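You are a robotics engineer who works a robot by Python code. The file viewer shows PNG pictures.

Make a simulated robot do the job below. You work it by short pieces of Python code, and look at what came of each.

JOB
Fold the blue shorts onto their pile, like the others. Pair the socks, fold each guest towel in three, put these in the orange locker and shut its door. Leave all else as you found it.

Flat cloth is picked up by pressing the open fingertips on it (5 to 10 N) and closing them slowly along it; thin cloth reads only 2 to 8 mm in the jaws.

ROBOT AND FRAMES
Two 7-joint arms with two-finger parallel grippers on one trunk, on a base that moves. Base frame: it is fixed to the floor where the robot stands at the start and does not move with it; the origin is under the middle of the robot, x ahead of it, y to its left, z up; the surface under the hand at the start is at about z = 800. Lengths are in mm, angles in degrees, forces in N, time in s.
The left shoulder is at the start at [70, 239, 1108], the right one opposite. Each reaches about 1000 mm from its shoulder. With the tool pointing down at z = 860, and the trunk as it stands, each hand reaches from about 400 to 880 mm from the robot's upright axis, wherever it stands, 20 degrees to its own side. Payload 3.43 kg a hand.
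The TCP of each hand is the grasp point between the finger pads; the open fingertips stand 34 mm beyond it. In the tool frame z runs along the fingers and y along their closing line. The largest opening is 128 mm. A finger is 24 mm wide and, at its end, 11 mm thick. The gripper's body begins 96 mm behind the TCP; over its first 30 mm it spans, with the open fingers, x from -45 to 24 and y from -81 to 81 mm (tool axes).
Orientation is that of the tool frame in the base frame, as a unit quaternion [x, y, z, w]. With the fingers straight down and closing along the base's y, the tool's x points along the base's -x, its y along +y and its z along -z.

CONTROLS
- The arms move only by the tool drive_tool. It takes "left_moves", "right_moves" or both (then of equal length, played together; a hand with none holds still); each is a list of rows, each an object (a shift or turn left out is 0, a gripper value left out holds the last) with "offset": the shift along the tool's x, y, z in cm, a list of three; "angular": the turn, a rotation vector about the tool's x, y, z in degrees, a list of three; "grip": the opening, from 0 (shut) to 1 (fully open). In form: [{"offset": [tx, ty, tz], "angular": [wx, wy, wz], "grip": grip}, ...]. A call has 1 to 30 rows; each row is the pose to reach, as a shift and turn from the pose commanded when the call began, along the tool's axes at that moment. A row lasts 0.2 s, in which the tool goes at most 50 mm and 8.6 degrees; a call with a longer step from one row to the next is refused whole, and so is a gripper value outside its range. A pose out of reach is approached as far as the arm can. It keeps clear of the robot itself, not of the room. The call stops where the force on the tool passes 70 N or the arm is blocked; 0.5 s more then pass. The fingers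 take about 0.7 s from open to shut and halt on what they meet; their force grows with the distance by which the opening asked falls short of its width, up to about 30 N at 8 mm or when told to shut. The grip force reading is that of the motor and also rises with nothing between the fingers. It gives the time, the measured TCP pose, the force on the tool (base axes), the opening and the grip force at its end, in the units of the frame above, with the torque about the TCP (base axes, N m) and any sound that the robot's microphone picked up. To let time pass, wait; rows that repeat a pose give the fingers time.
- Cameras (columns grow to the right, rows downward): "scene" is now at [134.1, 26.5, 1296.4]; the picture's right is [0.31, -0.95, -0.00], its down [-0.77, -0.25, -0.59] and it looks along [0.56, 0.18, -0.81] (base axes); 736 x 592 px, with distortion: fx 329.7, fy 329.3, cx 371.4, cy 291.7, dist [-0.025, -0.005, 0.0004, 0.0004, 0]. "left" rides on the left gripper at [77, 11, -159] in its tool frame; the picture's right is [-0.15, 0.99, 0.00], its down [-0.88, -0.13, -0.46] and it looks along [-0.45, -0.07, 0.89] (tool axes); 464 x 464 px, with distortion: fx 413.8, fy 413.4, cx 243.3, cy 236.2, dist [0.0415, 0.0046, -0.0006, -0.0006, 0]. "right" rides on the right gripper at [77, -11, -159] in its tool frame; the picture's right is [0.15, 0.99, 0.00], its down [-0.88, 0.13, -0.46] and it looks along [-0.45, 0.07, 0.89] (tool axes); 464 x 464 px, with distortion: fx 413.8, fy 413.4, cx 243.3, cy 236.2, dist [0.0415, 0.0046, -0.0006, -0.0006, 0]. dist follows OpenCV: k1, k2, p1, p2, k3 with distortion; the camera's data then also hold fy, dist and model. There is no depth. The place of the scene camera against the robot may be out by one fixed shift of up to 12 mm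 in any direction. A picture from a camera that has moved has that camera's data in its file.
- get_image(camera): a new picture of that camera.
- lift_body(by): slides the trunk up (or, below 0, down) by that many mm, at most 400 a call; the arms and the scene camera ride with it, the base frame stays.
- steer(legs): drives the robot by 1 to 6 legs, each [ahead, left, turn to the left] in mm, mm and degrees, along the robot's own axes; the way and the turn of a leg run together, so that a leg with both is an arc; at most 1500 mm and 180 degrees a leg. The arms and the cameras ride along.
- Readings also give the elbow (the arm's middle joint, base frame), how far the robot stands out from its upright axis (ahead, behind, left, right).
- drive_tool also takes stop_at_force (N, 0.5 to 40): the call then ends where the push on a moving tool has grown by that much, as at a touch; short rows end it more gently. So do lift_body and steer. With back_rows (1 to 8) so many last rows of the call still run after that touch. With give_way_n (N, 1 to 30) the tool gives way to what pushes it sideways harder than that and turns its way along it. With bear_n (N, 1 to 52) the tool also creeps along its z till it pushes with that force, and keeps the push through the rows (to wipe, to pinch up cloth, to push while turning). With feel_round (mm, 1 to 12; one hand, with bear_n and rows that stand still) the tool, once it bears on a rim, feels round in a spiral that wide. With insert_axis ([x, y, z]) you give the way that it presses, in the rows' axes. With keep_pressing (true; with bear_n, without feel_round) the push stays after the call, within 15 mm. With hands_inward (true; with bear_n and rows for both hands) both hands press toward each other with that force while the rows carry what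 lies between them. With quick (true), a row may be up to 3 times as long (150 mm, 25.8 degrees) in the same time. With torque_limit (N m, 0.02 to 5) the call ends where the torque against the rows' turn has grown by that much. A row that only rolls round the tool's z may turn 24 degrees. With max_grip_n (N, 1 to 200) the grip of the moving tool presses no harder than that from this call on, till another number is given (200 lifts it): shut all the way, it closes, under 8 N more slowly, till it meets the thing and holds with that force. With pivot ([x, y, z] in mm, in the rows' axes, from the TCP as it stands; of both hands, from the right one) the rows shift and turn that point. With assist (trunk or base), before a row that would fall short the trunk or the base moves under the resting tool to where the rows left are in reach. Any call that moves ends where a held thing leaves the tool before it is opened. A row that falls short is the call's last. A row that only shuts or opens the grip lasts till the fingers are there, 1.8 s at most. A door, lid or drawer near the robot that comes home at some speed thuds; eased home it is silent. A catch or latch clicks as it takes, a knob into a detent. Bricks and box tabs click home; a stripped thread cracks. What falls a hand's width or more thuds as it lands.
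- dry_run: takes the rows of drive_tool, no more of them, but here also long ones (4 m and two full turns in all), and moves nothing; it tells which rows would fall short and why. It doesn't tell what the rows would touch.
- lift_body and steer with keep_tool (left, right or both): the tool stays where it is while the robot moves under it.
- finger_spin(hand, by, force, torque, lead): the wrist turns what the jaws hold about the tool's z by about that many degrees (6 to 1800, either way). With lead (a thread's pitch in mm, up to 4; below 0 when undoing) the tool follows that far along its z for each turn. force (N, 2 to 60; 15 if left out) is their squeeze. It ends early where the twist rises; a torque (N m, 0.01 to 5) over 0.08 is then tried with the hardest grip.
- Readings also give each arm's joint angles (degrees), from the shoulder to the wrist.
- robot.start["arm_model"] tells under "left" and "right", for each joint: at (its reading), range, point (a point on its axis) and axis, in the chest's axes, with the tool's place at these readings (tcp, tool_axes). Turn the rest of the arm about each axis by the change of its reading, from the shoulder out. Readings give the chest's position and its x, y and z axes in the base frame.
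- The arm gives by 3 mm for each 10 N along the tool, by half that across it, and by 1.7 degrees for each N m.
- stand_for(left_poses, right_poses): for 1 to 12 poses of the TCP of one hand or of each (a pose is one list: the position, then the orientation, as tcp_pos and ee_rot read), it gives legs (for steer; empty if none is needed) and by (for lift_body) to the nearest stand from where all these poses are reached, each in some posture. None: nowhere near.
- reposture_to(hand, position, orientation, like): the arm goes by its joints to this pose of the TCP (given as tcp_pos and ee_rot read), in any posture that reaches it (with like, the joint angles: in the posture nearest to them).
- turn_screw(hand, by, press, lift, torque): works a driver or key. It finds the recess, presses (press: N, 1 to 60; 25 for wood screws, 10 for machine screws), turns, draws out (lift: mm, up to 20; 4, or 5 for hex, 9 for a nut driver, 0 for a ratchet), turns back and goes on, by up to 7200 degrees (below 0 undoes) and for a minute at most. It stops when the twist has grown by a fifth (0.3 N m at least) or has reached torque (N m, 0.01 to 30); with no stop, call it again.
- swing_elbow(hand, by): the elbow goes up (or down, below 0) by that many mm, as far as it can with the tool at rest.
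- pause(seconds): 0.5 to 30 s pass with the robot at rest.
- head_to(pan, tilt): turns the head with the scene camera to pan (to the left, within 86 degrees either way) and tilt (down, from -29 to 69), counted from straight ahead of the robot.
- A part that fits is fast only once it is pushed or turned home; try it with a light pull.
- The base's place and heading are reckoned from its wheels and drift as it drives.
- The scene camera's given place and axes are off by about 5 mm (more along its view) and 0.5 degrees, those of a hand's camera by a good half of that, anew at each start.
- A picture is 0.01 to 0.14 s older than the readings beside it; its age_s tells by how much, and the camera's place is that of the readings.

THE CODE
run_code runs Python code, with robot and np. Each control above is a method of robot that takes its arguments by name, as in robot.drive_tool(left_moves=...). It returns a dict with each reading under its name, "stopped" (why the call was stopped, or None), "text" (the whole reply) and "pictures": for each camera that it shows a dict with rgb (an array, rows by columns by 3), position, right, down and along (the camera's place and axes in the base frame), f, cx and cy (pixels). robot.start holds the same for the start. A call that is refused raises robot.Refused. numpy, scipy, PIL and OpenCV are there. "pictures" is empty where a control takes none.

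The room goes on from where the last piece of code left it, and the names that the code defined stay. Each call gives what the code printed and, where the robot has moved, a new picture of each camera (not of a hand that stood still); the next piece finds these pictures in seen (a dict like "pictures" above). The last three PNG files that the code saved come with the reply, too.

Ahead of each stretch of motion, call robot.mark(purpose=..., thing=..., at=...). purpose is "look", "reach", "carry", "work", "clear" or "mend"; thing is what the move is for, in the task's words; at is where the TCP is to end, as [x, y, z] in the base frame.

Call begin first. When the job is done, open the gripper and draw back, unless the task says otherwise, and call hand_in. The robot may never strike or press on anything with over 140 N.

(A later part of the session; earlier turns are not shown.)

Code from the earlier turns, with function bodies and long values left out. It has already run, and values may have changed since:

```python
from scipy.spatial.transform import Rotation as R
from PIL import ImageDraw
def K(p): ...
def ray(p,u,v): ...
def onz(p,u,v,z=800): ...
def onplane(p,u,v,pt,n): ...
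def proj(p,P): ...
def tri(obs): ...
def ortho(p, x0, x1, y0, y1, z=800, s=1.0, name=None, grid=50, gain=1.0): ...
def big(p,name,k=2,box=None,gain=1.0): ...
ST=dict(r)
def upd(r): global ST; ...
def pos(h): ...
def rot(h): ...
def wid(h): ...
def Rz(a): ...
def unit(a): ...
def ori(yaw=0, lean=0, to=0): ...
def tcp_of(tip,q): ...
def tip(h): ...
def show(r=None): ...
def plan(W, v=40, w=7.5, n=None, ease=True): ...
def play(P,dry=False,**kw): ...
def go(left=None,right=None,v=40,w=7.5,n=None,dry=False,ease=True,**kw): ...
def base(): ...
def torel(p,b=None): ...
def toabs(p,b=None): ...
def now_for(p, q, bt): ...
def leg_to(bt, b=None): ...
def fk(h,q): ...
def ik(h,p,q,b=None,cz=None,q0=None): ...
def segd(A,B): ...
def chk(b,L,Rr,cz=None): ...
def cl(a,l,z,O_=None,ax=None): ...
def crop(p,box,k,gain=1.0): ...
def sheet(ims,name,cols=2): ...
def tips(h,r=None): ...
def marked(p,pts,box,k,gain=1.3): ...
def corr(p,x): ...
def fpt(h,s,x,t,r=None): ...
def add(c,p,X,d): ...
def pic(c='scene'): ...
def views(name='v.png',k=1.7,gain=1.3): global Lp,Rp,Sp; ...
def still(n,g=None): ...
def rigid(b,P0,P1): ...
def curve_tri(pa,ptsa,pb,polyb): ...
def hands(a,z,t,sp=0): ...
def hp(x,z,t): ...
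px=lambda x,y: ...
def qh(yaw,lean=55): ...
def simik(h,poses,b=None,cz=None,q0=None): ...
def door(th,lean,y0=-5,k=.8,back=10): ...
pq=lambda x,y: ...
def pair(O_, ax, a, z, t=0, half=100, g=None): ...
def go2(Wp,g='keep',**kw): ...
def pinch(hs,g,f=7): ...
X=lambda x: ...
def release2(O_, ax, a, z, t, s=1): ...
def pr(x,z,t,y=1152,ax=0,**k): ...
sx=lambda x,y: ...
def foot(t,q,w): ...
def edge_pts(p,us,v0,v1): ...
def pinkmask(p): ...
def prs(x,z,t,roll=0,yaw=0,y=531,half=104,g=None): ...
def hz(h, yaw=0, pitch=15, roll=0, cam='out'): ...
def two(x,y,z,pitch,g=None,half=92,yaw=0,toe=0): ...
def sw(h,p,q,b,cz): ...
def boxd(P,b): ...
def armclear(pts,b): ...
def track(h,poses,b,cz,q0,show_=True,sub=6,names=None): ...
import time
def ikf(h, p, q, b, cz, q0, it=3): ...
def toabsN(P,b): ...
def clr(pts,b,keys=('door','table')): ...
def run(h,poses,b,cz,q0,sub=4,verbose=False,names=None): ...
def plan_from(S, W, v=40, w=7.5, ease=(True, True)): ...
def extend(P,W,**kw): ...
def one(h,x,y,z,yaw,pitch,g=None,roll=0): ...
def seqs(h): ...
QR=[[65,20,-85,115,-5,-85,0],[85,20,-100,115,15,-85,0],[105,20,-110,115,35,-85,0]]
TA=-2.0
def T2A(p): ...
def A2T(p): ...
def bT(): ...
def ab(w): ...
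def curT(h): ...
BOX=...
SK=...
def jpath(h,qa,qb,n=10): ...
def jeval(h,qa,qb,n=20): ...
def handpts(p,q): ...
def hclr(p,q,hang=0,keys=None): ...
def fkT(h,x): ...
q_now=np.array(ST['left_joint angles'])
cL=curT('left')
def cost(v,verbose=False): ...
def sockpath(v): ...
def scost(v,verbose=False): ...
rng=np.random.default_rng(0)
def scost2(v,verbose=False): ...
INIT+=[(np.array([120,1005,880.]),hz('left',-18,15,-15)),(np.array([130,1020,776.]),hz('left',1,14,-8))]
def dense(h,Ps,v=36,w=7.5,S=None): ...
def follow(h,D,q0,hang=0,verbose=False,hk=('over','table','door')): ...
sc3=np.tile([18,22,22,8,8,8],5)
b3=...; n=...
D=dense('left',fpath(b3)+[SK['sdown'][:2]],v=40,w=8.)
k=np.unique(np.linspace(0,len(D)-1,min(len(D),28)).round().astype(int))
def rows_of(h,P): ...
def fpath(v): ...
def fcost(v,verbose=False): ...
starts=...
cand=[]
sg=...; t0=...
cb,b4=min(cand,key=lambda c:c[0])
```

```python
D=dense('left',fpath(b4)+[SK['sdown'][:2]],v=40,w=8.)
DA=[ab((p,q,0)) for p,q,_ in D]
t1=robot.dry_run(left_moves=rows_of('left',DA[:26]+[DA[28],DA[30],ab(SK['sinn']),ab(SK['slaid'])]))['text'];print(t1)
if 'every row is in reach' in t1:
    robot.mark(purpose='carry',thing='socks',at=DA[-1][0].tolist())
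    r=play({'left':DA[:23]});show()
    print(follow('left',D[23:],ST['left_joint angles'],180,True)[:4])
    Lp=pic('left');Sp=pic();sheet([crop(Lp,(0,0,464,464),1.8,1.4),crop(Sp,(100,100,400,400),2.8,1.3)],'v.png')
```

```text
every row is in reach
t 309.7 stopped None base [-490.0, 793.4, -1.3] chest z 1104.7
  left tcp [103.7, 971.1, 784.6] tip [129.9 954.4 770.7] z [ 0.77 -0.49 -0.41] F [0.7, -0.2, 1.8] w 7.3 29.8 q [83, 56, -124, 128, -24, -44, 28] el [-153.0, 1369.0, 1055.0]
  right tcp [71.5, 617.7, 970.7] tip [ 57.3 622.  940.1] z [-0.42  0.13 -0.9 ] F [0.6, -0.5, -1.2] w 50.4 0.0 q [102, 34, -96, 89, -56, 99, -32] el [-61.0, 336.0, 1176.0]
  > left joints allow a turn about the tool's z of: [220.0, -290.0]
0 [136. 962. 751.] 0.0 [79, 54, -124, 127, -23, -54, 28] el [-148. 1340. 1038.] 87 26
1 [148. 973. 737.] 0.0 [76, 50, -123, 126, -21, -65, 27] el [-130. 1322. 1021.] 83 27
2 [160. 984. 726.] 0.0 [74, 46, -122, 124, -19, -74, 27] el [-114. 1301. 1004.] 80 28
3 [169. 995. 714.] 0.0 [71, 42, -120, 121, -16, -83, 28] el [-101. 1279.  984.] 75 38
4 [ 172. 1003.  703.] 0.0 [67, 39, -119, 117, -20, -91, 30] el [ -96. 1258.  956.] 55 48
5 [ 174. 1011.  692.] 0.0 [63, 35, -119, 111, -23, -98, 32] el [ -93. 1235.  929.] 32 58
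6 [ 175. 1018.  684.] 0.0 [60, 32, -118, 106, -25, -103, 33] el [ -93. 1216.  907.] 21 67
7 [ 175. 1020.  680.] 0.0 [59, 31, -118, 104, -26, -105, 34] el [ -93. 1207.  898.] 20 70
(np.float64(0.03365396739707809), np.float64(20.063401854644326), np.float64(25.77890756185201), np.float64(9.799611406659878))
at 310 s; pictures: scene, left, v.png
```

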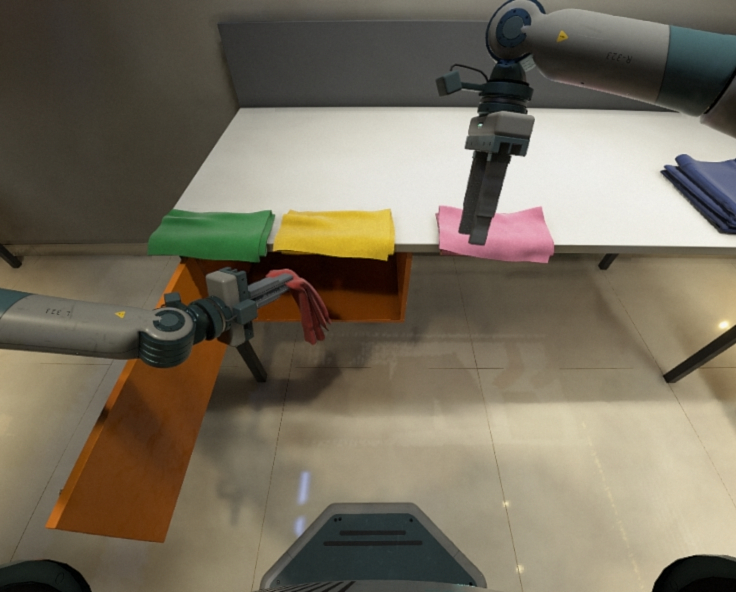

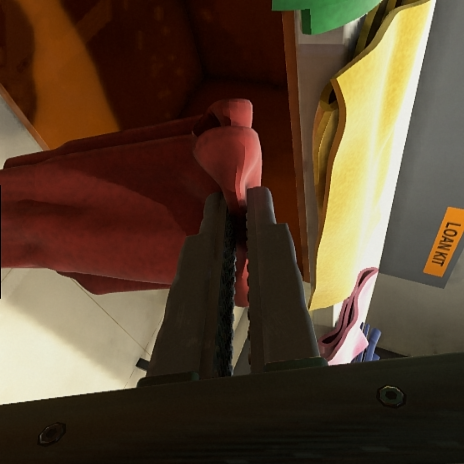

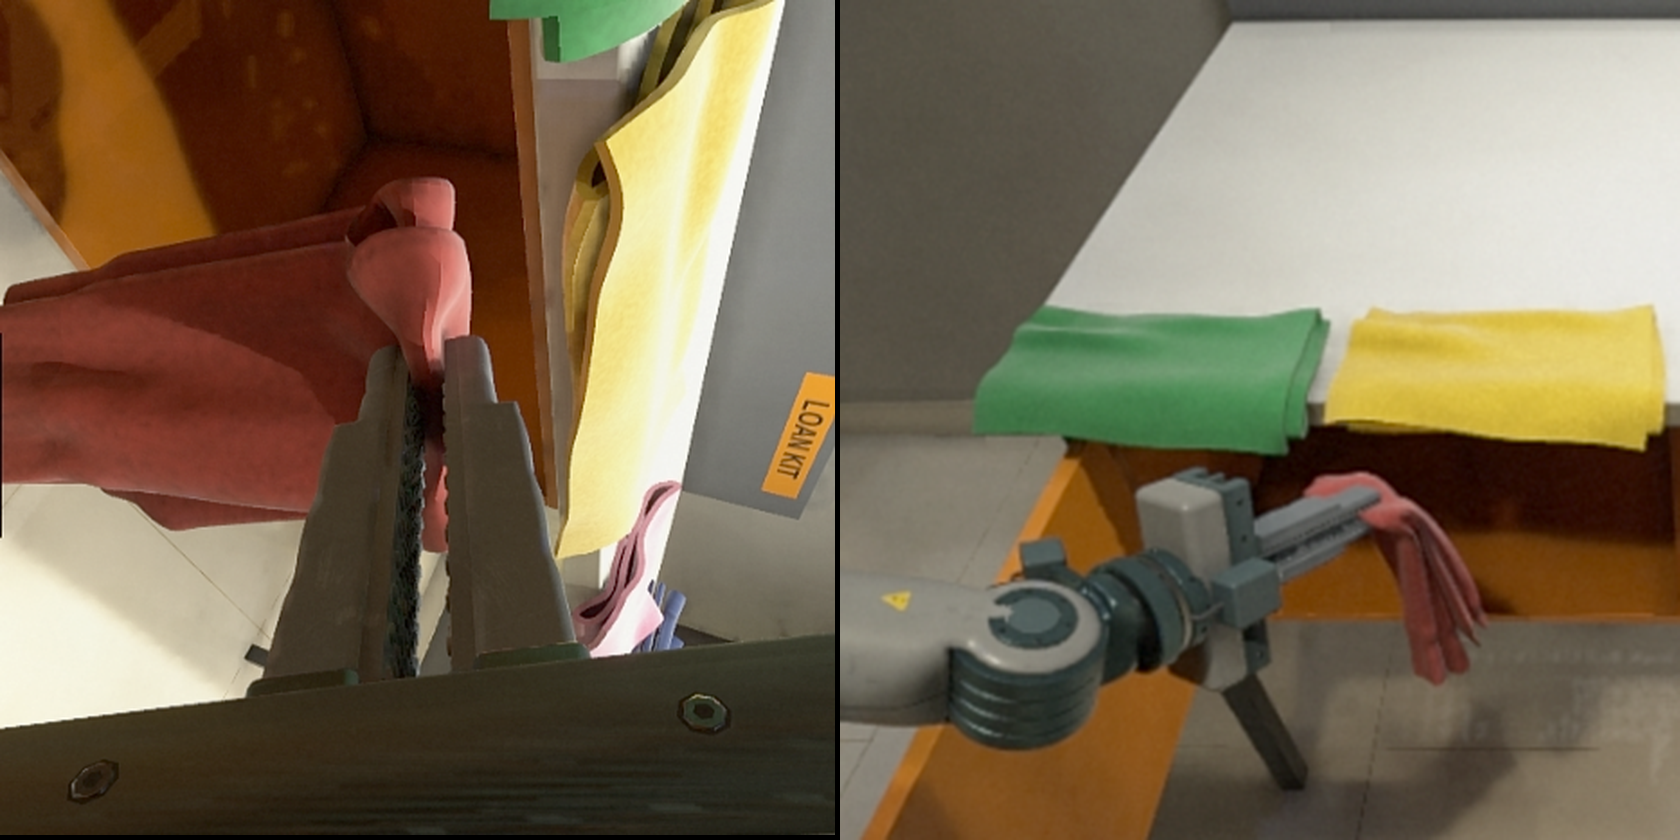

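```python
L12=Lp;S12=Sp
def onT(p,u,v,x): return A2T(onplane(p,u,v,T2A([x,1000,0]),unit(TA)))
def onzT(p,u,v,z): return A2T(onz(p,u,v,z))
def triT(o): P_,e=tri(o);return A2T(P_).round(1),np.round(e,1)
print(A2T(Lp['position']))
k=1.8
print('locker top strip lower',[onT(Lp,u/k,v/k,237).round() for u,v in[(509,30),(520,200),(544,500)]])
print('locker top strip upper',[onT(Lp,u/k,v/k,237).round() for u,v in[(528,30),(535,200),(556,500)]])
print('slab lower',[onT(Lp,u/k,v/k,220).round() for u,v in[(528,30),(535,200),(556,500)]],'slab top',[onT(Lp,u/k,v/k,220).round() for u,v in[(622,70),(600,580)]])
print('floor front',[onT(Lp,u/k,v/k,237).round() for u,v in[(2,152),(88,268)]],[onT(Lp,u/k,v/k,237).round() for u,v in[(0,168),(76,272)]])
big(Lp,'a.png',4,box=(250,0,464,380),gain=1.3)
big(Sp,'b.png',8,box=(255,195,410,275),gain=1.3)
```

```text
[  24.83454592 1109.9375428   844.00513635]
locker top strip lower [array([237., 990., 758.]), array([237., 927., 757.]), array([237., 695., 756.])]
locker top strip upper [array([237., 990., 764.]), array([237., 928., 763.]), array([237., 699., 764.])]
slab lower [array([ 220., 1000.,  771.]), array([220., 942., 770.]), array([220., 732., 770.])] slab top [array([220., 990., 797.]), array([220., 639., 797.])]
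floor front [array([237., 911., 477.]), array([237., 832., 477.])] [array([237., 900., 466.]), array([237., 825., 462.])]
at 310 s; pictures: a.png, b.png
```

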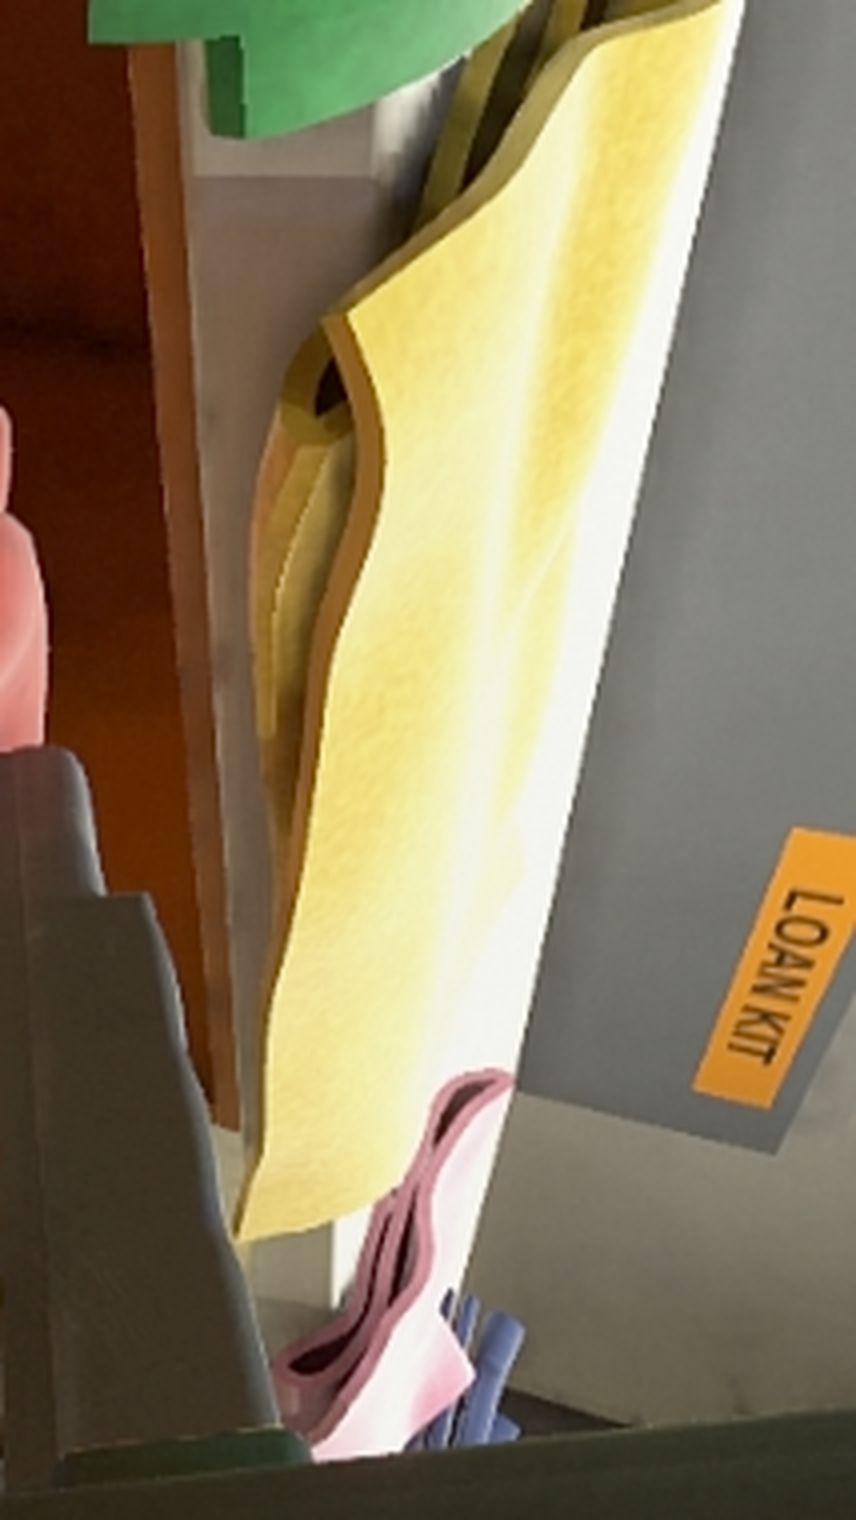

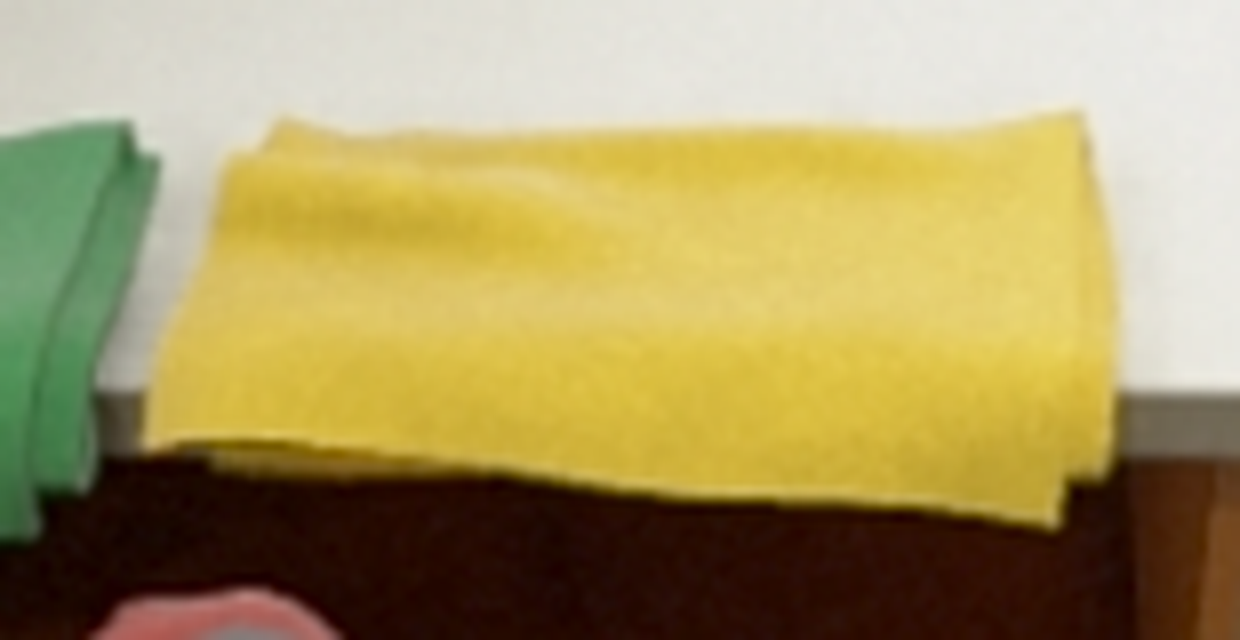

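```python
print('yel top L',triT([(Lp,336,79),(Sp,273.3,250.8)]))
print('yel top R',triT([(Lp,309.5,310),(Sp,387.5,261)]))
print('yel loop L',triT([(Lp,329,110),(Sp,281.3,253)]))
print('green top R',triT([(Lp,272.5,10),(Sp,259.5,261.5)]))
print('green loop R',triT([(Lp,308,34),(Sp,265.5,256.5)]))
tp=tip('left');n=rot('left').apply([0,0,1]);n[2]=0;n/=np.linalg.norm(n)
print('sock ends',[A2T(onplane(Sp,100+(u-840)/2.8,100+v/2.8,tp+d*n,n)).round() for u,v,d in[(1437,683,5),(1465,672,12),(1482,643,25),(1488,620,30)]])
print('sock ends (side plane)',[A2T(onplane(Sp,100+(u-840)/2.8,100+v/2.8,tp,np.cross(n,[0,0,1]))).round() for u,v,d in[(1437,683,5),(1465,672,12),(1482,643,25),(1488,620,30)]])
def swing(h,q0,pose,dz):
    x=np.array(q0,float);b=bT();cz=ST['chest position'][2];z0=ikf(h,*pose,b,cz,x,4)[2][3,2]
    for i in range(200):
        x=x+np.sign(dz)*np.array([.6,0,-.6,0,0,0,0]);x,e,pts=ikf(h,*pose,b,cz,x,3)
        if (pts[3,2]-z0)*np.sign(dz)>=abs(dz): break
    return x
for dz in(40,70,90):
    x=swing('left',ST['left_joint angles'],curT('left'),dz);print(dz,x.round())
    run('left',[curT('left'),D[26][:2]]+[SK[k][:2] for k in('sdown','sinn','slaid','sout')],bT(),1105,x,verbose=True)
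```

```text
yel top L (array([188.8, 989.8, 800.7]), array([0.5, 0.5]))
yel top R (array([180.5, 741.6, 781.4]), array([2.2, 2.2]))
yel loop L (array([186.7, 973. , 797.4]), array([1.4, 1.4]))
green top R (array([ 179.9, 1024.3,  776.8]), array([0.5, 0.5]))
green loop R (array([ 186.5, 1010.4,  787.6]), array([2., 2.]))
sock ends [array([128., 935., 513.]), array([116., 902., 552.]), array([120., 882., 596.]), array([120., 873., 632.])]
sock ends (side plane) [array([147., 942., 480.]), array([182., 921., 445.]), array([211., 904., 457.]), array([224., 897., 482.])]
40 [  92.   51. -139.  127.  -31.  -48.   40.]
   left None 0.0 [92, 51, -139, 127, -31, -48, 40] el [-130. 1333. 1096.] clr 99
   left None 0.0 [79, 37, -133, 121, -14, -86, 37] el [ -68. 1253. 1024.] clr 97
   left None 0.0 [66, 27, -129, 104, -18, -109, 43] el [ -62. 1184.  929.] clr 47
   left None 0.0 [61, 11, -126, 32, -17, -59, 56] el [ -47. 1071.  890.] clr 37
   left None 0.0 [57, 18, -124, 59, -8, -68, 49] el [ -74. 1121.  868.] clr 35
   left None 0.0 [59, 23, -125, 86, -9, -89, 47] el [ -76. 1157.  884.] clr 28
70 [  98.   46. -149.  127.  -34.  -53.   49.]
   left None 0.0 [98, 46, -148, 127, -34, -53, 49] el [-104. 1308. 1126.] clr 101
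   left None 0.0 [84, 33, -140, 121, -12, -87, 45] el [ -47. 1228. 1049.] clr 105
   left None 0.0 [70, 24, -135, 104, -13, -110, 49] el [ -44. 1164.  948.] clr 67
   left None 0.0 [63, 10, -133, 32, -11, -59, 58] el [ -42. 1066.  896.] clr 34
   left None 0.0 [59, 16, -131, 59, -4, -68, 54] el [ -62. 1109.  879.] clr 48
   left None 0.0 [62, 21, -132, 86, -5, -89, 52] el [ -60. 1141.  900.] clr 45
90 [ 101.   42. -155.  127.  -36.  -56.   55.]
   left None 0.0 [101, 42, -154, 127, -36, -56, 55] el [ -86. 1287. 1145.] clr 101
   left None 0.0 [87, 30, -145, 121, -10, -88, 49] el [ -34. 1210. 1065.] clr 107
   left None 0.0 [72, 21, -139, 104, -9, -111, 53] el [ -33. 1149.  960.] clr 81
   left None 0.0 [64, 10, -137, 32, -8, -59, 60] el [ -40. 1062.  899.] clr 33
   left None 0.0 [61, 15, -136, 59, -1, -68, 56] el [ -56. 1101.  886.] clr 57
   left None 0.0 [64, 19, -136, 86, -2, -89, 55] el [ -50. 1129.  910.] clr 55
at 310 s; pictures: none, as the robot has not moved
```

```python
Sp=pic();Lp=pic('left');tp=tip('left')
def overlay(p,P_,box,k,gain=1.3):
    I=crop(p,box,k,gain);d=ImageDraw.Draw(I)
    for (u,v) in proj(p,np.array(P_,float)):
        x,y=(u+.5-box[0])*k,(v+.5-box[1])*k;d.ellipse([x-3,y-3,x+3,y+3],fill=(0,255,0))
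    return I
PL=[tp+n*15-[0,0,z] for z in(0,50,100,150,200,250)]
sheet([overlay(Sp,PL,(240,250,360,370),7),overlay(Lp,PL,(0,0,464,464),1.8)],'a.png')
```

```text
at 310 s; pictures: a.png
```

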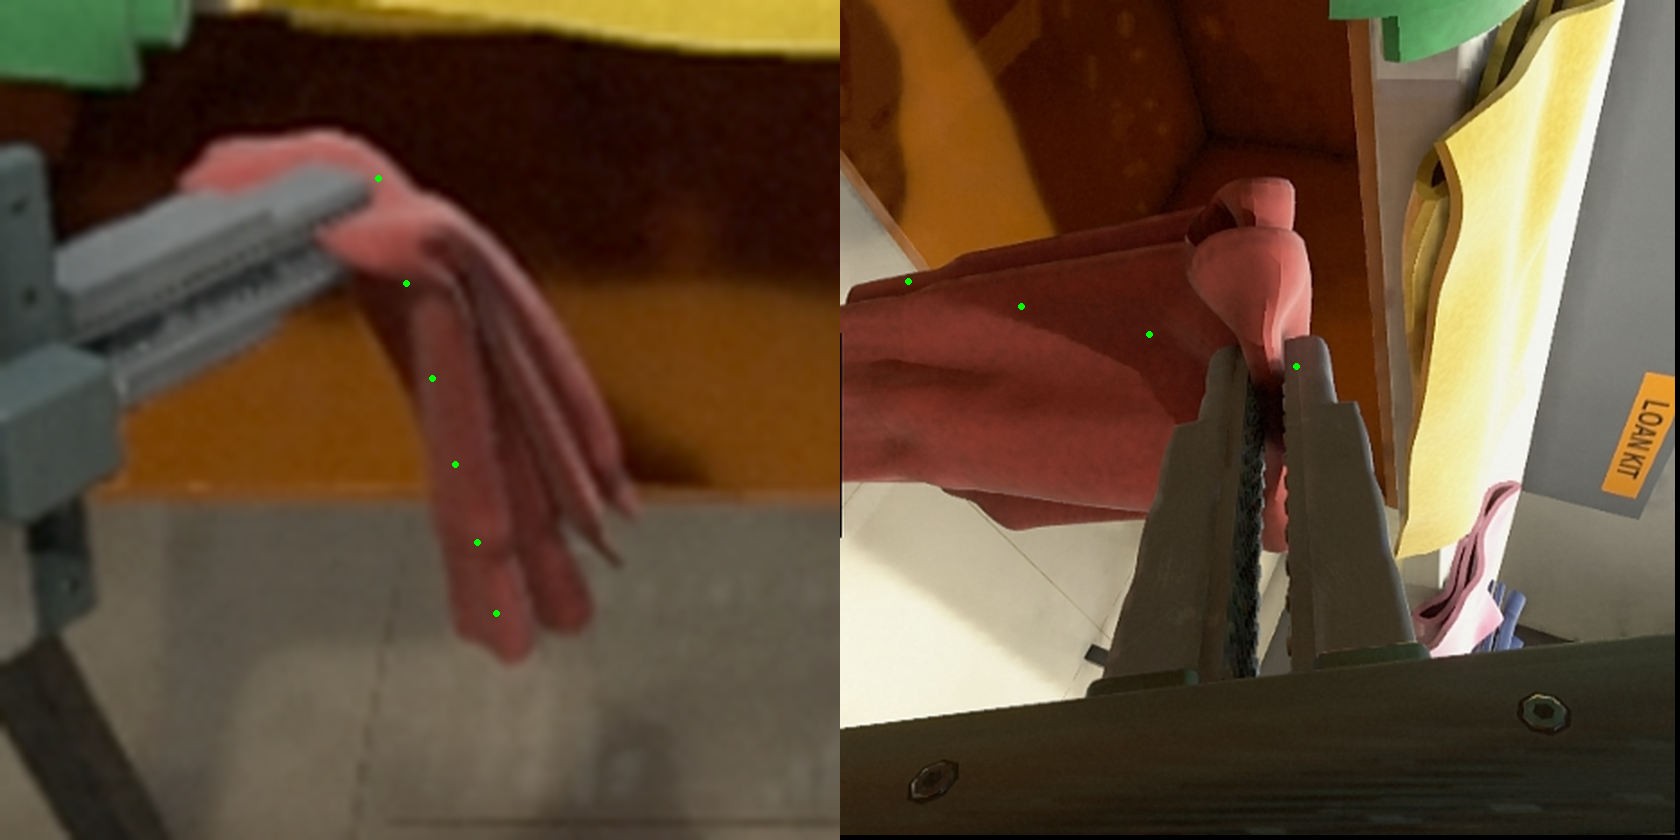

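```python
YC=842
SK=dict(smid=one('left',168,995,722,3,20),sdown=one('left',235,1035,692,17,3),sinn=one('left',458,1120,678,20,-8),sm=one('left',370,1090,585,20,4),slaid=one('left',294,1062,505,20,20),sout=one('left',225,1035,540,20,22))
KEY=dict(pink=two(216,500,806,25),pinkup=two(172,500,890,32),pinkout=two(172,660,700,14),yel=two(216,858,806,25),yelup=two(172,858,890,34),green=two(216,1143,806,30,yaw=0,half=98),greenup=two(172,1143,900,34,half=98),down=two(182,YC,650,10),mid=two(160,YC,800,24),inn=two(392,YC,606,6),laid=two(282,YC,498,18),out=two(190,YC,540,18))
seqg=['down','mid','yel','yelup','mid','down','inn','laid','out','pinkout','pink','pinkup','pinkout','down','inn','laid','out','mid','yel','green','greenup','yelup','mid','down','inn','laid']
b0=bT()
for db,cz in((0,1055),(0,1035),(45,1105),(20,1075)):
    b=(b0[0]+db,b0[1],b0[2]);x=swing('left',ST['left_joint angles'],curT('left'),52)
    c0=curT('left');c0=(c0[0]+[db,0,cz-1105],c0[1])
    print('---',db,cz);run('left',[c0]+[w[:2] for w in SK.values()]+[KEY[s][0][:2] for s in seqg[:9]],b,cz,x,verbose=True,names=['now']+list(SK)+seqg)
    print(run('left',[c0]+[w[:2] for w in SK.values()]+[KEY[s][0][:2] for s in seqg],b,cz,x)[:3],[run('right',[KEY[s][1][:2] for s in seqg[2:]],b,cz,q0)[:3] for q0 in QR[:2]])
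```

```text
--- 0 1055
   left now 0.0 [95, 49, -143, 127, -32, -50, 44] el [-120. 1324. 1058.] clr 61
   left smid 0.0 [87, 37, -136, 127, -10, -90, 37] el [ -57. 1249. 1020.] clr 73
   left sdown 0.0 [76, 29, -132, 104, -16, -102, 44] el [ -42. 1196.  943.] clr 44
   left sinn 0.0 [66, 14, -131, 37, -19, -65, 59] el [ -33. 1089.  871.] clr 32
   left sm 0.0 [65, 19, -130, 60, -14, -74, 54] el [ -45. 1130.  870.] clr 25
   left slaid 0.0 [64, 22, -129, 73, -6, -72, 49] el [ -54. 1149.  866.] clr 14
   left sout 0.0 [67, 26, -129, 92, -4, -86, 46] el [ -54. 1176.  888.] clr 13
   left down 0.0 [74, 25, -137, 111, -23, -96, 42] el [ -37. 1175.  929.] clr 25
   left mid 0.0 [95, 33, -128, 135, 5, -91, 31] el [ -40. 1225. 1076.] clr 75
   left yel 0.0 [99, 35, -127, 127, 9, -79, 28] el [ -50. 1238. 1095.] clr 133
   left yelup 0.0 [113, 38, -122, 135, 33, -77, 21] el [ -82. 1256. 1182.] clr 153
   left mid 0.0 [96, 32, -129, 135, 6, -91, 32] el [ -38. 1221. 1082.] clr 183
   left down 0.0 [75, 25, -137, 111, -22, -96, 43] el [ -35. 1172.  932.] clr 53
   left inn 0.0 [70, 14, -134, 64, -22, -65, 55] el [ -22. 1090.  897.] clr 56
   left laid 0.0 [65, 16, -136, 74, -18, -69, 52] el [ -43. 1110.  862.] clr 49
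   left out 0.0 [68, 22, -137, 97, -19, -85, 48] el [ -45. 1150.  883.] clr 32
(np.float64(0.013230813705412969), np.float64(13.018723075169106), np.float64(-19.57879901730854)) [(np.float64(0.00038206488049258476), np.float64(87.36918645464925), np.float64(1.1328738298564218)), (np.float64(0.00048680761852098255), np.float64(87.3691921772658), np.float64(3.2351003209620046))]
--- 0 1035
   left now 0.0 [95, 49, -143, 127, -32, -50, 44] el [-120. 1324. 1038.] clr 46
   left smid 0.0 [90, 37, -136, 129, -8, -90, 36] el [ -58. 1252. 1016.] clr 60
   left sdown 0.0 [78, 29, -133, 107, -15, -103, 43] el [ -39. 1200.  940.] clr 41
   left sinn 0.0 [69, 16, -131, 44, -18, -67, 58] el [ -27. 1105.  873.] clr 27
   left sm 0.0 [68, 21, -131, 64, -13, -75, 53] el [ -39. 1140.  868.] clr 18
   left slaid 0.0 [67, 23, -130, 77, -5, -74, 48] el [ -49. 1157.  862.] clr 7
   left sout 0.0 [70, 26, -130, 95, -3, -87, 46] el [ -49. 1181.  885.] clr 7
   left down 0.0 [77, 25, -137, 114, -21, -97, 42] el [ -32. 1177.  926.] clr 21
   left mid 0.0 [98, 33, -128, 136, 8, -91, 31] el [ -42. 1225. 1076.] clr 73
   left yel 0.0 [101, 35, -127, 128, 11, -79, 28] el [ -53. 1240. 1093.] clr 133
   left yelup 0.0 [116, 38, -122, 135, 36, -76, 21] el [ -89. 1256. 1180.] clr 153
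   left mid 0.0 [99, 32, -129, 136, 8, -91, 32] el [ -40. 1221. 1082.] clr 183
   left down 0.0 [77, 25, -138, 114, -21, -97, 43] el [ -30. 1174.  929.] clr 51
   left inn 0.0 [73, 14, -135, 67, -20, -66, 54] el [ -16. 1098.  895.] clr 54
   left laid 0.0 [68, 17, -137, 79, -17, -70, 52] el [ -36. 1116.  859.] clr 43
   left out 0.0 [70, 22, -138, 100, -18, -86, 47] el [ -39. 1153.  879.] clr 29
(np.float64(0.003842232516611306), np.float64(7.174090789565639), np.float64(-21.274860526879905)) [(np.float64(0.00020854462746818), np.float64(87.36919575631254), np.float64(0.12974921461437816)), (np.float64(0.0004161444917936665), np.float64(87.3692000796197), np.float64(3.2679124813205327))]
--- 45 1105
   left now 0.0 [95, 49, -143, 127, -32, -50, 44] el [ -75. 1324. 1108.] clr 100
   left smid 0.0 [78, 36, -136, 127, -18, -96, 37] el [ -23. 1249. 1012.] clr 93
   left sdown 0.0 [68, 29, -131, 103, -22, -106, 44] el [ -18. 1198.  942.] clr 41
   left sinn 0.0 [62, 15, -129, 41, -23, -71, 60] el [  -6. 1101.  893.] clr 30
   left sm 0.0 [59, 20, -128, 59, -19, -77, 56] el [ -23. 1131.  881.] clr 25
   left slaid 0.0 [57, 22, -127, 71, -11, -75, 51] el [ -35. 1148.  874.] clr 17
   left sout 0.0 [59, 26, -128, 90, -10, -88, 48] el [ -35. 1175.  892.] clr 16
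   left down 0.0 [66, 25, -136, 109, -29, -100, 42] el [ -14. 1173.  926.] clr 24
   left mid 0.0 [85, 33, -128, 137, -4, -99, 30] el [   2. 1225. 1058.] clr 69
   left yel 0.0 [89, 36, -127, 130, 0, -87, 29] el [  -7. 1243. 1087.] clr 133
   left yelup 0.0 [102, 39, -120, 141, 24, -87, 24] el [ -24. 1261. 1170.] clr 153
   left mid 0.0 [86, 32, -129, 137, -3, -99, 31] el [   5. 1221. 1063.] clr 176
   left down 0.0 [66, 25, -137, 109, -28, -100, 43] el [ -12. 1170.  928.] clr 50
   left inn 0.0 [64, 14, -133, 64, -26, -69, 56] el [   4. 1093.  908.] clr 55
   left laid 0.0 [58, 16, -135, 72, -23, -72, 54] el [ -24. 1106.  868.] clr 54
   left out 0.0 [60, 21, -137, 94, -24, -88, 48] el [ -27. 1147.  883.] clr 33
(np.float64(0.0056549941279929634), np.float64(15.769176706354244), np.float64(-13.852018822926226)) [(np.float64(0.0003339185769798422), np.float64(87.36918294895827), np.float64(-3.1417862585114875)), (np.float64(0.0020092475695748417), np.float64(83.82292162830399), np.float64(1.9094531886890422))]
--- 20 1075
   left now 0.0 [95, 49, -143, 127, -32, -50, 44] el [-100. 1324. 1078.] clr 77
   left smid 0.0 [83, 37, -136, 128, -13, -93, 37] el [ -41. 1250. 1016.] clr 84
   left sdown 0.0 [72, 29, -132, 104, -19, -104, 44] el [ -30. 1198.  942.] clr 42
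   left sinn 0.0 [65, 15, -130, 40, -21, -68, 60] el [ -20. 1098.  882.] clr 32
   left sm 0.0 [63, 20, -129, 60, -16, -76, 54] el [ -34. 1133.  875.] clr 24
   left slaid 0.0 [62, 22, -128, 73, -8, -74, 50] el [ -44. 1150.  869.] clr 14
   left sout 0.0 [64, 26, -128, 92, -7, -87, 47] el [ -44. 1177.  889.] clr 13
   left down 0.0 [71, 25, -137, 110, -25, -98, 42] el [ -25. 1174.  927.] clr 24
   left mid 0.0 [91, 33, -128, 136, 2, -95, 31] el [ -20. 1225. 1068.] clr 72
   left yel 0.0 [95, 36, -127, 129, 5, -83, 29] el [ -30. 1241. 1092.] clr 133
   left yelup 0.0 [109, 39, -121, 138, 29, -81, 23] el [ -56. 1259. 1178.] clr 153
   left mid 0.0 [92, 32, -129, 136, 2, -95, 32] el [ -18. 1221. 1074.] clr 183
   left down 0.0 [71, 25, -137, 110, -25, -98, 43] el [ -23. 1172.  929.] clr 51
   left inn 0.0 [68, 14, -134, 64, -23, -67, 55] el [  -9. 1093.  902.] clr 55
   left laid 0.0 [62, 16, -136, 74, -20, -70, 53] el [ -33. 1110.  864.] clr 50
   left out 0.0 [64, 22, -137, 96, -21, -87, 48] el [ -36. 1149.  882.] clr 32
(np.float64(0.006959083008163194), np.float64(13.04386704617582), np.float64(-18.148126247953087)) [(np.float64(0.0003196170369974464), np.float64(87.36918685954197), np.float64(-1.0343332340792557)), (np.float64(0.0008765831327419066), np.float64(87.36919184772589), np.float64(2.966152782164375))]
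at 310 s; pictures: none, as the robot has not moved
```

```python
pts,Q=fk('left',ST['left_joint angles']);A_=toabsN(pts+[9,0,1108],base());print(A_.round())
F=np.linspace(A_[4],A_[5],11);uv=proj(Sp,F);dep=(F-Sp['position'])@np.array(Sp['along'])
print(np.c_[uv,dep].round())
ax_=(A_[5]-A_[4])/np.linalg.norm(A_[5]-A_[4]);PL=[]
for f in F[3:]:
    vdir=f-Sp['position'];nn=np.cross(ax_,vdir);nn/=np.linalg.norm(nn);PL+=[f+45*nn,f-45*nn,f]
overlay(Sp,PL,(0,250,300,400),5).save('a.png')
SK=dict(smid=one('left',168,995,715,5,20),sdown=one('left',235,1020,692,22,3),sinn=one('left',455,1130,678,27,-8),sm=one('left',372,1088,585,28,10),slaid=one('left',300,1050,507,28,30),sout=one('left',240,1015,555,25,30))
for cz in(1055,1040):
    x=swing('left',ST['left_joint angles'],curT('left'),54);c0=curT('left');c0=(c0[0]+[0,0,cz-1105],c0[1])
    print('---',cz);run('left',[c0]+[w[:2] for w in SK.values()]+[KEY[s][0][:2] for s in seqg[:9]],b0,cz,x,verbose=True,names=['now']+list(SK)+seqg)
print({k:round(hclr(*w[:2])) for k,w in SK.items()})
```

```text
[[-412.  954. 1109.]
 [-410. 1030. 1109.]
 [-337. 1136. 1100.]
 [-148. 1367. 1060.]
 [-107. 1284.  995.]
 [ -77. 1084.  888.]
 [ -34. 1057.  866.]
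 [ 106.  968.  793.]]
[[-44. 308. 372.]
 [-20. 311. 382.]
 [  3. 314. 392.]
 [ 25. 317. 403.]
 [ 48. 319. 413.]
 [ 69. 322. 424.]
 [ 90. 324. 434.]
 [110. 327. 444.]
 [129. 329. 455.]
 [148. 331. 465.]
 [166. 333. 476.]]
--- 1055
   left now 0.0 [95, 49, -143, 127, -33, -50, 44] el [-118. 1323. 1060.] clr 61
   left smid 0.0 [86, 35, -135, 126, -9, -93, 38] el [ -52. 1240. 1012.] clr 73
   left sdown 0.0 [75, 24, -130, 102, -11, -107, 44] el [ -31. 1167.  935.] clr 63
   left sinn 0.0 [65, 10, -129, 32, -13, -66, 55] el [ -34. 1064.  860.] clr 37
   left sm 0.0 [67, 17, -126, 60, -3, -74, 46] el [ -36. 1116.  879.] clr 47
   left slaid 0.0 [67, 21, -123, 72, 10, -70, 40] el [ -41. 1137.  881.] clr 39
   left sout 0.0 [71, 24, -123, 92, 9, -83, 41] el [ -39. 1164.  910.] clr 40
   left down 0.0 [74, 25, -137, 111, -23, -96, 42] el [ -37. 1175.  929.] clr 49
   left mid 0.0 [95, 33, -128, 135, 5, -91, 31] el [ -40. 1225. 1075.] clr 74
   left yel 0.0 [98, 35, -127, 127, 9, -79, 28] el [ -50. 1239. 1094.] clr 133
   left yelup 0.0 [113, 38, -122, 135, 33, -77, 21] el [ -82. 1256. 1182.] clr 153
   left mid 0.0 [96, 33, -129, 135, 6, -91, 32] el [ -38. 1221. 1081.] clr 183
   left down 0.0 [75, 25, -137, 111, -22, -96, 43] el [ -35. 1173.  931.] clr 52
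   left inn 0.0 [70, 14, -134, 64, -22, -65, 55] el [ -22. 1091.  896.] clr 56
   left laid 0.0 [65, 16, -136, 74, -18, -69, 52] el [ -43. 1110.  862.] clr 48
   left out 0.0 [67, 22, -137, 97, -19, -85, 48] el [ -46. 1150.  882.] clr 31
--- 1040
   left now 0.0 [95, 49, -143, 127, -33, -50, 44] el [-118. 1323. 1045.] clr 50
   left smid 0.0 [88, 35, -135, 128, -7, -93, 38] el [ -52. 1242. 1010.] clr 64
   left sdown 0.0 [77, 25, -131, 104, -9, -107, 43] el [ -29. 1170.  932.] clr 61
   left sinn 0.0 [67, 12, -130, 37, -12, -69, 54] el [ -27. 1079.  864.] clr 35
   left sm 0.0 [69, 18, -126, 63, -2, -76, 46] el [ -32. 1123.  878.] clr 43
   left slaid 0.0 [69, 21, -123, 75, 11, -72, 40] el [ -38. 1143.  879.] clr 35
   left sout 0.0 [72, 25, -124, 94, 10, -84, 41] el [ -36. 1167.  907.] clr 36
   left down 0.0 [76, 25, -137, 113, -22, -97, 42] el [ -33. 1177.  927.] clr 47
   left mid 0.0 [98, 33, -128, 136, 7, -91, 31] el [ -41. 1225. 1076.] clr 74
   left yel 0.0 [101, 35, -127, 127, 10, -79, 28] el [ -52. 1239. 1093.] clr 133
   left yelup 0.0 [115, 38, -122, 135, 35, -76, 21] el [ -88. 1256. 1181.] clr 153
   left mid 0.0 [99, 32, -129, 136, 8, -91, 32] el [ -40. 1221. 1082.] clr 183
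   left down 0.0 [77, 25, -138, 113, -21, -97, 43] el [ -31. 1173.  930.] clr 52
   left inn 0.0 [72, 14, -135, 67, -21, -66, 54] el [ -17. 1096.  895.] clr 55
   left laid 0.0 [67, 17, -136, 78, -17, -70, 52] el [ -37. 1115.  860.] clr 44
   left out 0.0 [69, 22, -138, 100, -18, -86, 47] el [ -41. 1152.  880.] clr 29
{'smid': 36, 'sdown': 45, 'sinn': 15, 'sm': 45, 'slaid': 8, 'sout': 56}
at 310 s; pictures: a.png
```

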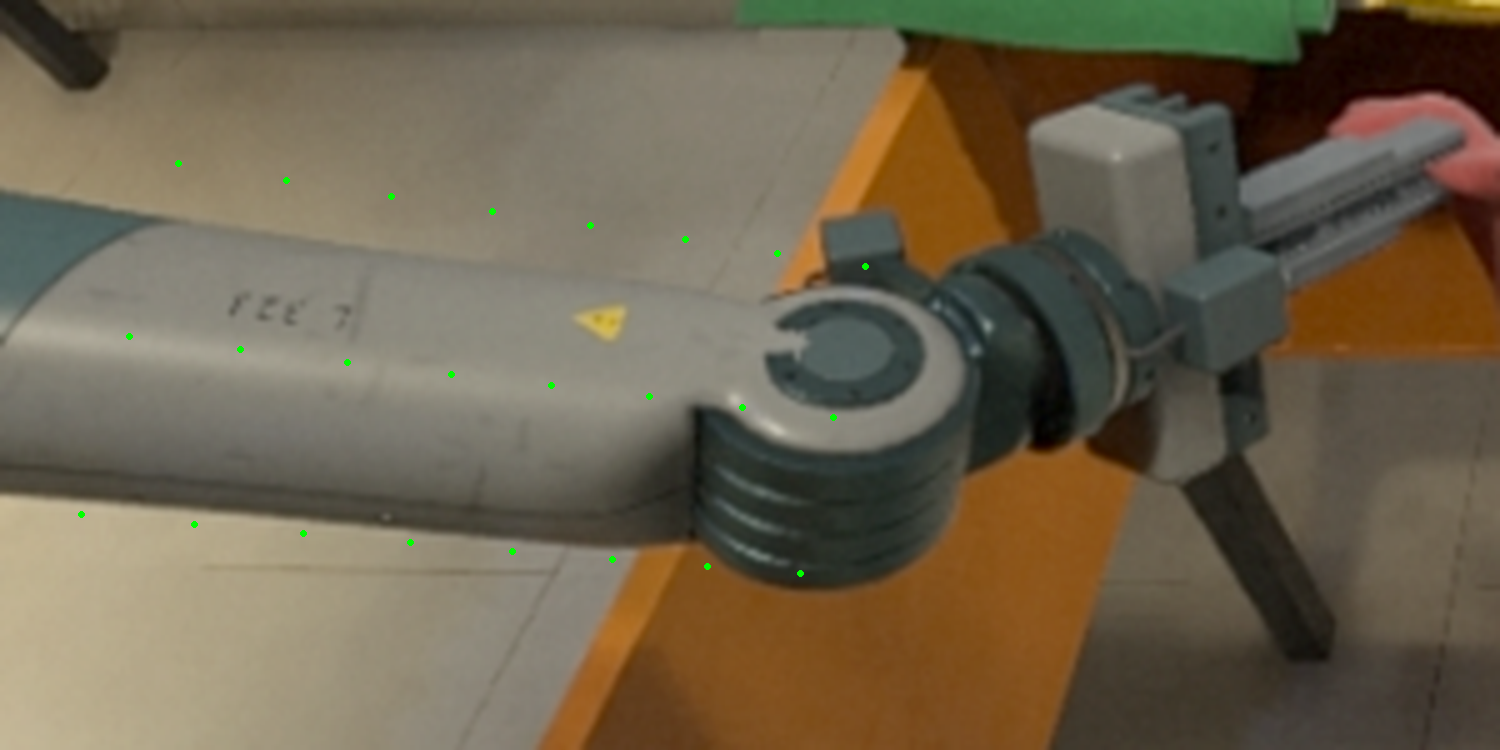

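```python
robot.mark(purpose='carry',thing='socks',at=ab(SK['sdown'])[0].tolist())
upd(robot.swing_elbow(hand='left',by=45));show()
upd(robot.lift_body(by=-55));show()
Ws=[one('left',165,985,706,-2,16),SK['sdown']]
Dd=dense('left',Ws+[SK[k] for k in('sinn','sm','slaid','sout')]);res_=follow('left',Dd,ST['left_joint angles'],0,True,hk=list(BOX));print(res_[:4])
```

```text
t 311.4 stopped None base [-489.9, 793.4, -1.3] chest z 1105.0
  left tcp [104.4, 970.8, 785.6] tip [130.5 954.1 771.7] z [ 0.77 -0.49 -0.41] F [0.8, -0.6, 1.0] w 7.3 30.1 q [94, 50, -140, 128, -30, -49, 41] el [-118.0, 1343.0, 1100.0]
  right tcp [71.4, 617.8, 970.7] tip [ 57.2 622.1 940.1] z [-0.42  0.13 -0.9 ] F [0.5, -0.4, -1.5] w 50.4 0.0 q [102, 34, -96, 89, -56, 99, -32] el [-61.0, 336.0, 1177.0]
t 312.9 stopped None base [-489.9, 793.4, -1.3] chest z 1048.5
  left tcp [104.4, 970.7, 730.3] tip [130.6 954.  716.4] z [ 0.77 -0.49 -0.41] F [0.9, -0.2, 1.3] w 7.3 30.4 q [94, 50, -140, 128, -30, -49, 41] el [-118.0, 1343.0, 1046.0]
  right tcp [71.6, 617.4, 915.7] tip [ 57.4 621.7 885.1] z [-0.42  0.13 -0.9 ] F [0.3, -0.4, -0.8] w 50.4 0.0 q [102, 34, -96, 89, -56, 99, -32] el [-61.0, 336.0, 1122.0]
0 [134. 954. 716.] 0.0 [93, 50, -140, 128, -30, -53, 40] el [-121. 1325. 1042.] 58 49
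1 [139. 961. 714.] 0.0 [90, 47, -140, 129, -28, -62, 38] el [-109. 1313. 1031.] 61 50
2 [147. 970. 711.] 0.0 [87, 44, -138, 129, -25, -73, 36] el [ -94. 1296. 1015.] 62 47
3 [158. 979. 708.] 0.0 [84, 41, -136, 127, -22, -82, 35] el [ -80. 1276.  997.] 62 46
4 [169. 988. 705.] 0.0 [81, 38, -134, 124, -20, -91, 35] el [ -68. 1256.  977.] 59 46
5 [185. 997. 701.] 0.0 [78, 35, -131, 119, -19, -97, 36] el [ -59. 1235.  956.] 51 49
6 [ 205. 1006.  696.] 0.0 [75, 31, -128, 113, -17, -102, 37] el [ -51. 1214.  937.] 43 47
7 [ 227. 1016.  693.] 0.0 [73, 28, -126, 106, -15, -105, 38] el [ -45. 1192.  920.] 43 44
8 [ 253. 1027.  690.] 0.0 [72, 27, -124, 99, -15, -104, 39] el [ -43. 1181.  914.] 43 28
9 [ 288. 1043.  688.] 0.0 [72, 26, -124, 92, -15, -99, 40] el [ -41. 1177.  915.] 39 0
10 [ 329. 1064.  687.] 0.0 [72, 25, -124, 83, -15, -92, 42] el [ -38. 1170.  913.] 36 2
11 [ 372. 1085.  686.] 0.0 [71, 23, -124, 72, -15, -85, 44] el [ -34. 1156.  908.] 35 0
12 [ 410. 1105.  685.] 0.0 [70, 20, -123, 60, -15, -78, 46] el [ -31. 1136.  897.] 36 0
13 [ 439. 1121.  683.] 0.1 [68, 17, -123, 48, -16, -72, 49] el [ -30. 1111.  881.] 36 5
14 [ 454. 1129.  680.] 0.1 [66, 13, -123, 37, -17, -68, 52] el [ -33. 1084.  862.] 36 12
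15 [ 450. 1128.  668.] 0.0 [66, 14, -123, 40, -15, -67, 50] el [ -33. 1090.  865.] 36 16
16 [ 427. 1116.  643.] 0.1 [66, 17, -121, 49, -12, -70, 46] el [ -34. 1108.  871.] 43 30
17 [ 397. 1101.  611.] 0.0 [66, 18, -121, 57, -9, -73, 44] el [ -39. 1121.  870.] 38 45
18 [ 369. 1086.  581.] 0.0 [65, 20, -120, 62, -6, -75, 42] el [ -43. 1129.  867.] 33 43
19 [ 344. 1074.  548.] 0.0 [65, 20, -119, 66, -2, -73, 40] el [ -46. 1135.  863.] 29 28
20 [ 320. 1061.  518.] 0.0 [64, 21, -118, 70, 3, -72, 38] el [ -50. 1141.  861.] 26 18
21 [ 294. 1047.  507.] 0.0 [65, 23, -117, 75, 7, -73, 36] el [ -51. 1151.  866.] 23 9
22 [ 269. 1032.  520.] 0.0 [65, 24, -118, 82, 6, -77, 37] el [ -52. 1162.  872.] 23 21
23 [ 249. 1020.  542.] 0.0 [67, 26, -118, 90, 6, -82, 36] el [ -51. 1172.  883.] 27 44
24 [ 240. 1015.  555.] 0.0 [68, 26, -118, 93, 6, -84, 36] el [ -51. 1177.  890.] 30 56
(np.float64(0.0978982544633969), np.float64(22.580156749621437), np.float64(0.0), np.float64(6.7173840803326925))
at 313 s; pictures: scene, right, left
```

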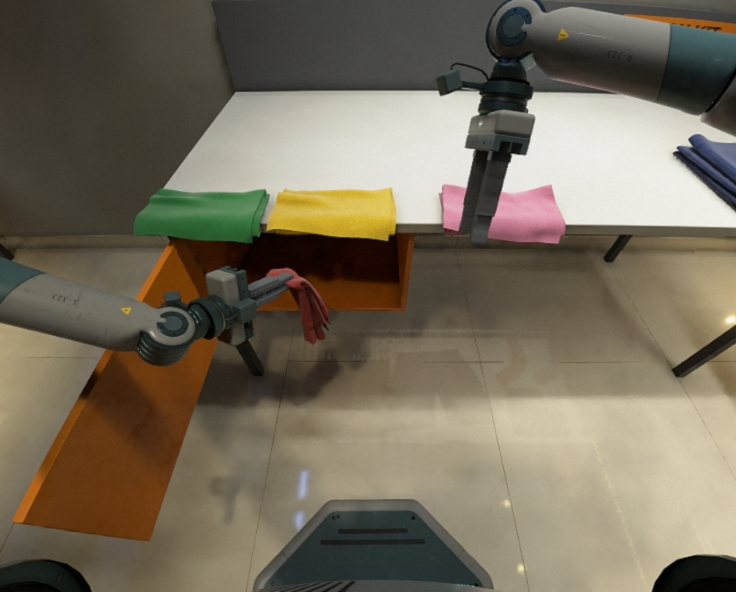

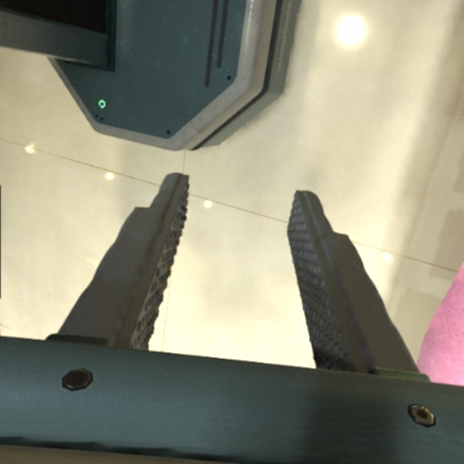

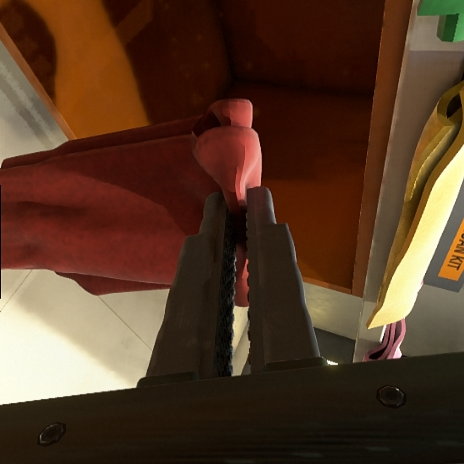

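```python
Lp=pic('left');L13=Lp
def line_pts(p,vs,u0,u1,sign=1):
    a=p['rgb'].astype(float);o=[]
    for v in vs:
        r_=a[v-1:v+2,u0:u1].mean(0);o.append(r_)
    return o
sheet([crop(L13,(0,10,110,150),6,1.5),crop(L12,(0,60,110,200),6,1.5)],'a.png')
SK.update(sdown=one('left',262,1035,680,15,-7),sinn=one('left',455,1130,678,27,-9))
Ws=[one('left',170,985,696,-4,10),SK['sdown']]
Dd=dense('left',Ws+[SK[k] for k in('sinn','sm','slaid')]);res_=follow('left',Dd,ST['left_joint angles'],0,True,hk=list(BOX));print(res_[:4])
```

```text
0 [133. 953. 715.] 0.0 [92, 50, -140, 128, -31, -53, 41] el [-121. 1325. 1039.] 56 49
1 [138. 958. 710.] 0.0 [89, 48, -139, 128, -31, -62, 39] el [-111. 1314. 1022.] 52 53
2 [147. 966. 705.] 0.0 [84, 45, -137, 127, -31, -72, 37] el [ -99. 1299.  999.] 45 52
3 [159. 976. 700.] 0.0 [80, 42, -135, 124, -31, -81, 36] el [ -89. 1282.  976.] 37 53
4 [171. 986. 695.] 0.0 [77, 39, -133, 120, -31, -89, 36] el [ -80. 1264.  953.] 28 55
5 [192. 998. 690.] 0.0 [73, 36, -131, 114, -32, -94, 37] el [ -74. 1246.  931.] 16 60
6 [ 220. 1013.  683.] 0.0 [71, 33, -129, 106, -32, -97, 39] el [ -69. 1227.  911.] 2 55
7 [ 250. 1029.  680.] 0.0 [68, 30, -127, 96, -31, -99, 41] el [ -64. 1205.  893.] -1 56
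8 [ 280. 1044.  680.] 0.0 [67, 28, -125, 89, -29, -97, 43] el [ -60. 1192.  887.] 2 32
9 [ 318. 1062.  679.] 0.0 [68, 27, -124, 81, -27, -92, 44] el [ -55. 1182.  887.] 5 26
10 [ 360. 1082.  679.] 0.0 [67, 25, -122, 71, -25, -86, 46] el [ -49. 1167.  884.] 9 13
11 [ 399. 1101.  679.] 0.0 [67, 22, -121, 60, -24, -79, 48] el [ -43. 1145.  878.] 17 14
12 [ 432. 1117.  679.] 0.1 [66, 18, -121, 48, -23, -73, 50] el [ -39. 1116.  867.] 31 15
13 [ 451. 1128.  678.] 0.1 [64, 14, -120, 36, -22, -68, 52] el [ -38. 1086.  853.] 45 16
14 [ 453. 1129.  675.] 0.0 [64, 13, -119, 36, -20, -67, 50] el [ -37. 1083.  855.] 40 16
15 [ 435. 1120.  653.] 0.2 [65, 17, -118, 46, -16, -69, 46] el [ -37. 1107.  864.] 40 24
16 [ 406. 1105.  622.] 0.1 [65, 19, -117, 54, -13, -72, 43] el [ -42. 1122.  863.] 34 40
17 [ 377. 1090.  590.] 0.0 [64, 20, -116, 61, -10, -74, 41] el [ -48. 1131.  858.] 28 48
18 [ 353. 1078.  564.] 0.0 [63, 21, -115, 66, -5, -74, 38] el [ -51. 1141.  858.] 23 37
19 [ 328. 1065.  537.] 0.0 [63, 22, -114, 70, -1, -73, 36] el [ -54. 1149.  858.] 19 33
20 [ 309. 1055.  516.] 0.0 [63, 23, -113, 73, 3, -72, 34] el [ -57. 1153.  856.] 17 17
21 [ 300. 1050.  507.] 0.0 [62, 23, -113, 74, 5, -72, 33] el [ -58. 1154.  855.] 16 8
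(np.float64(0.15594071035654522), np.float64(-0.9922828217298658), np.float64(8.411542731880104), np.float64(6.955933154280672))
at 313 s; pictures: a.png
```

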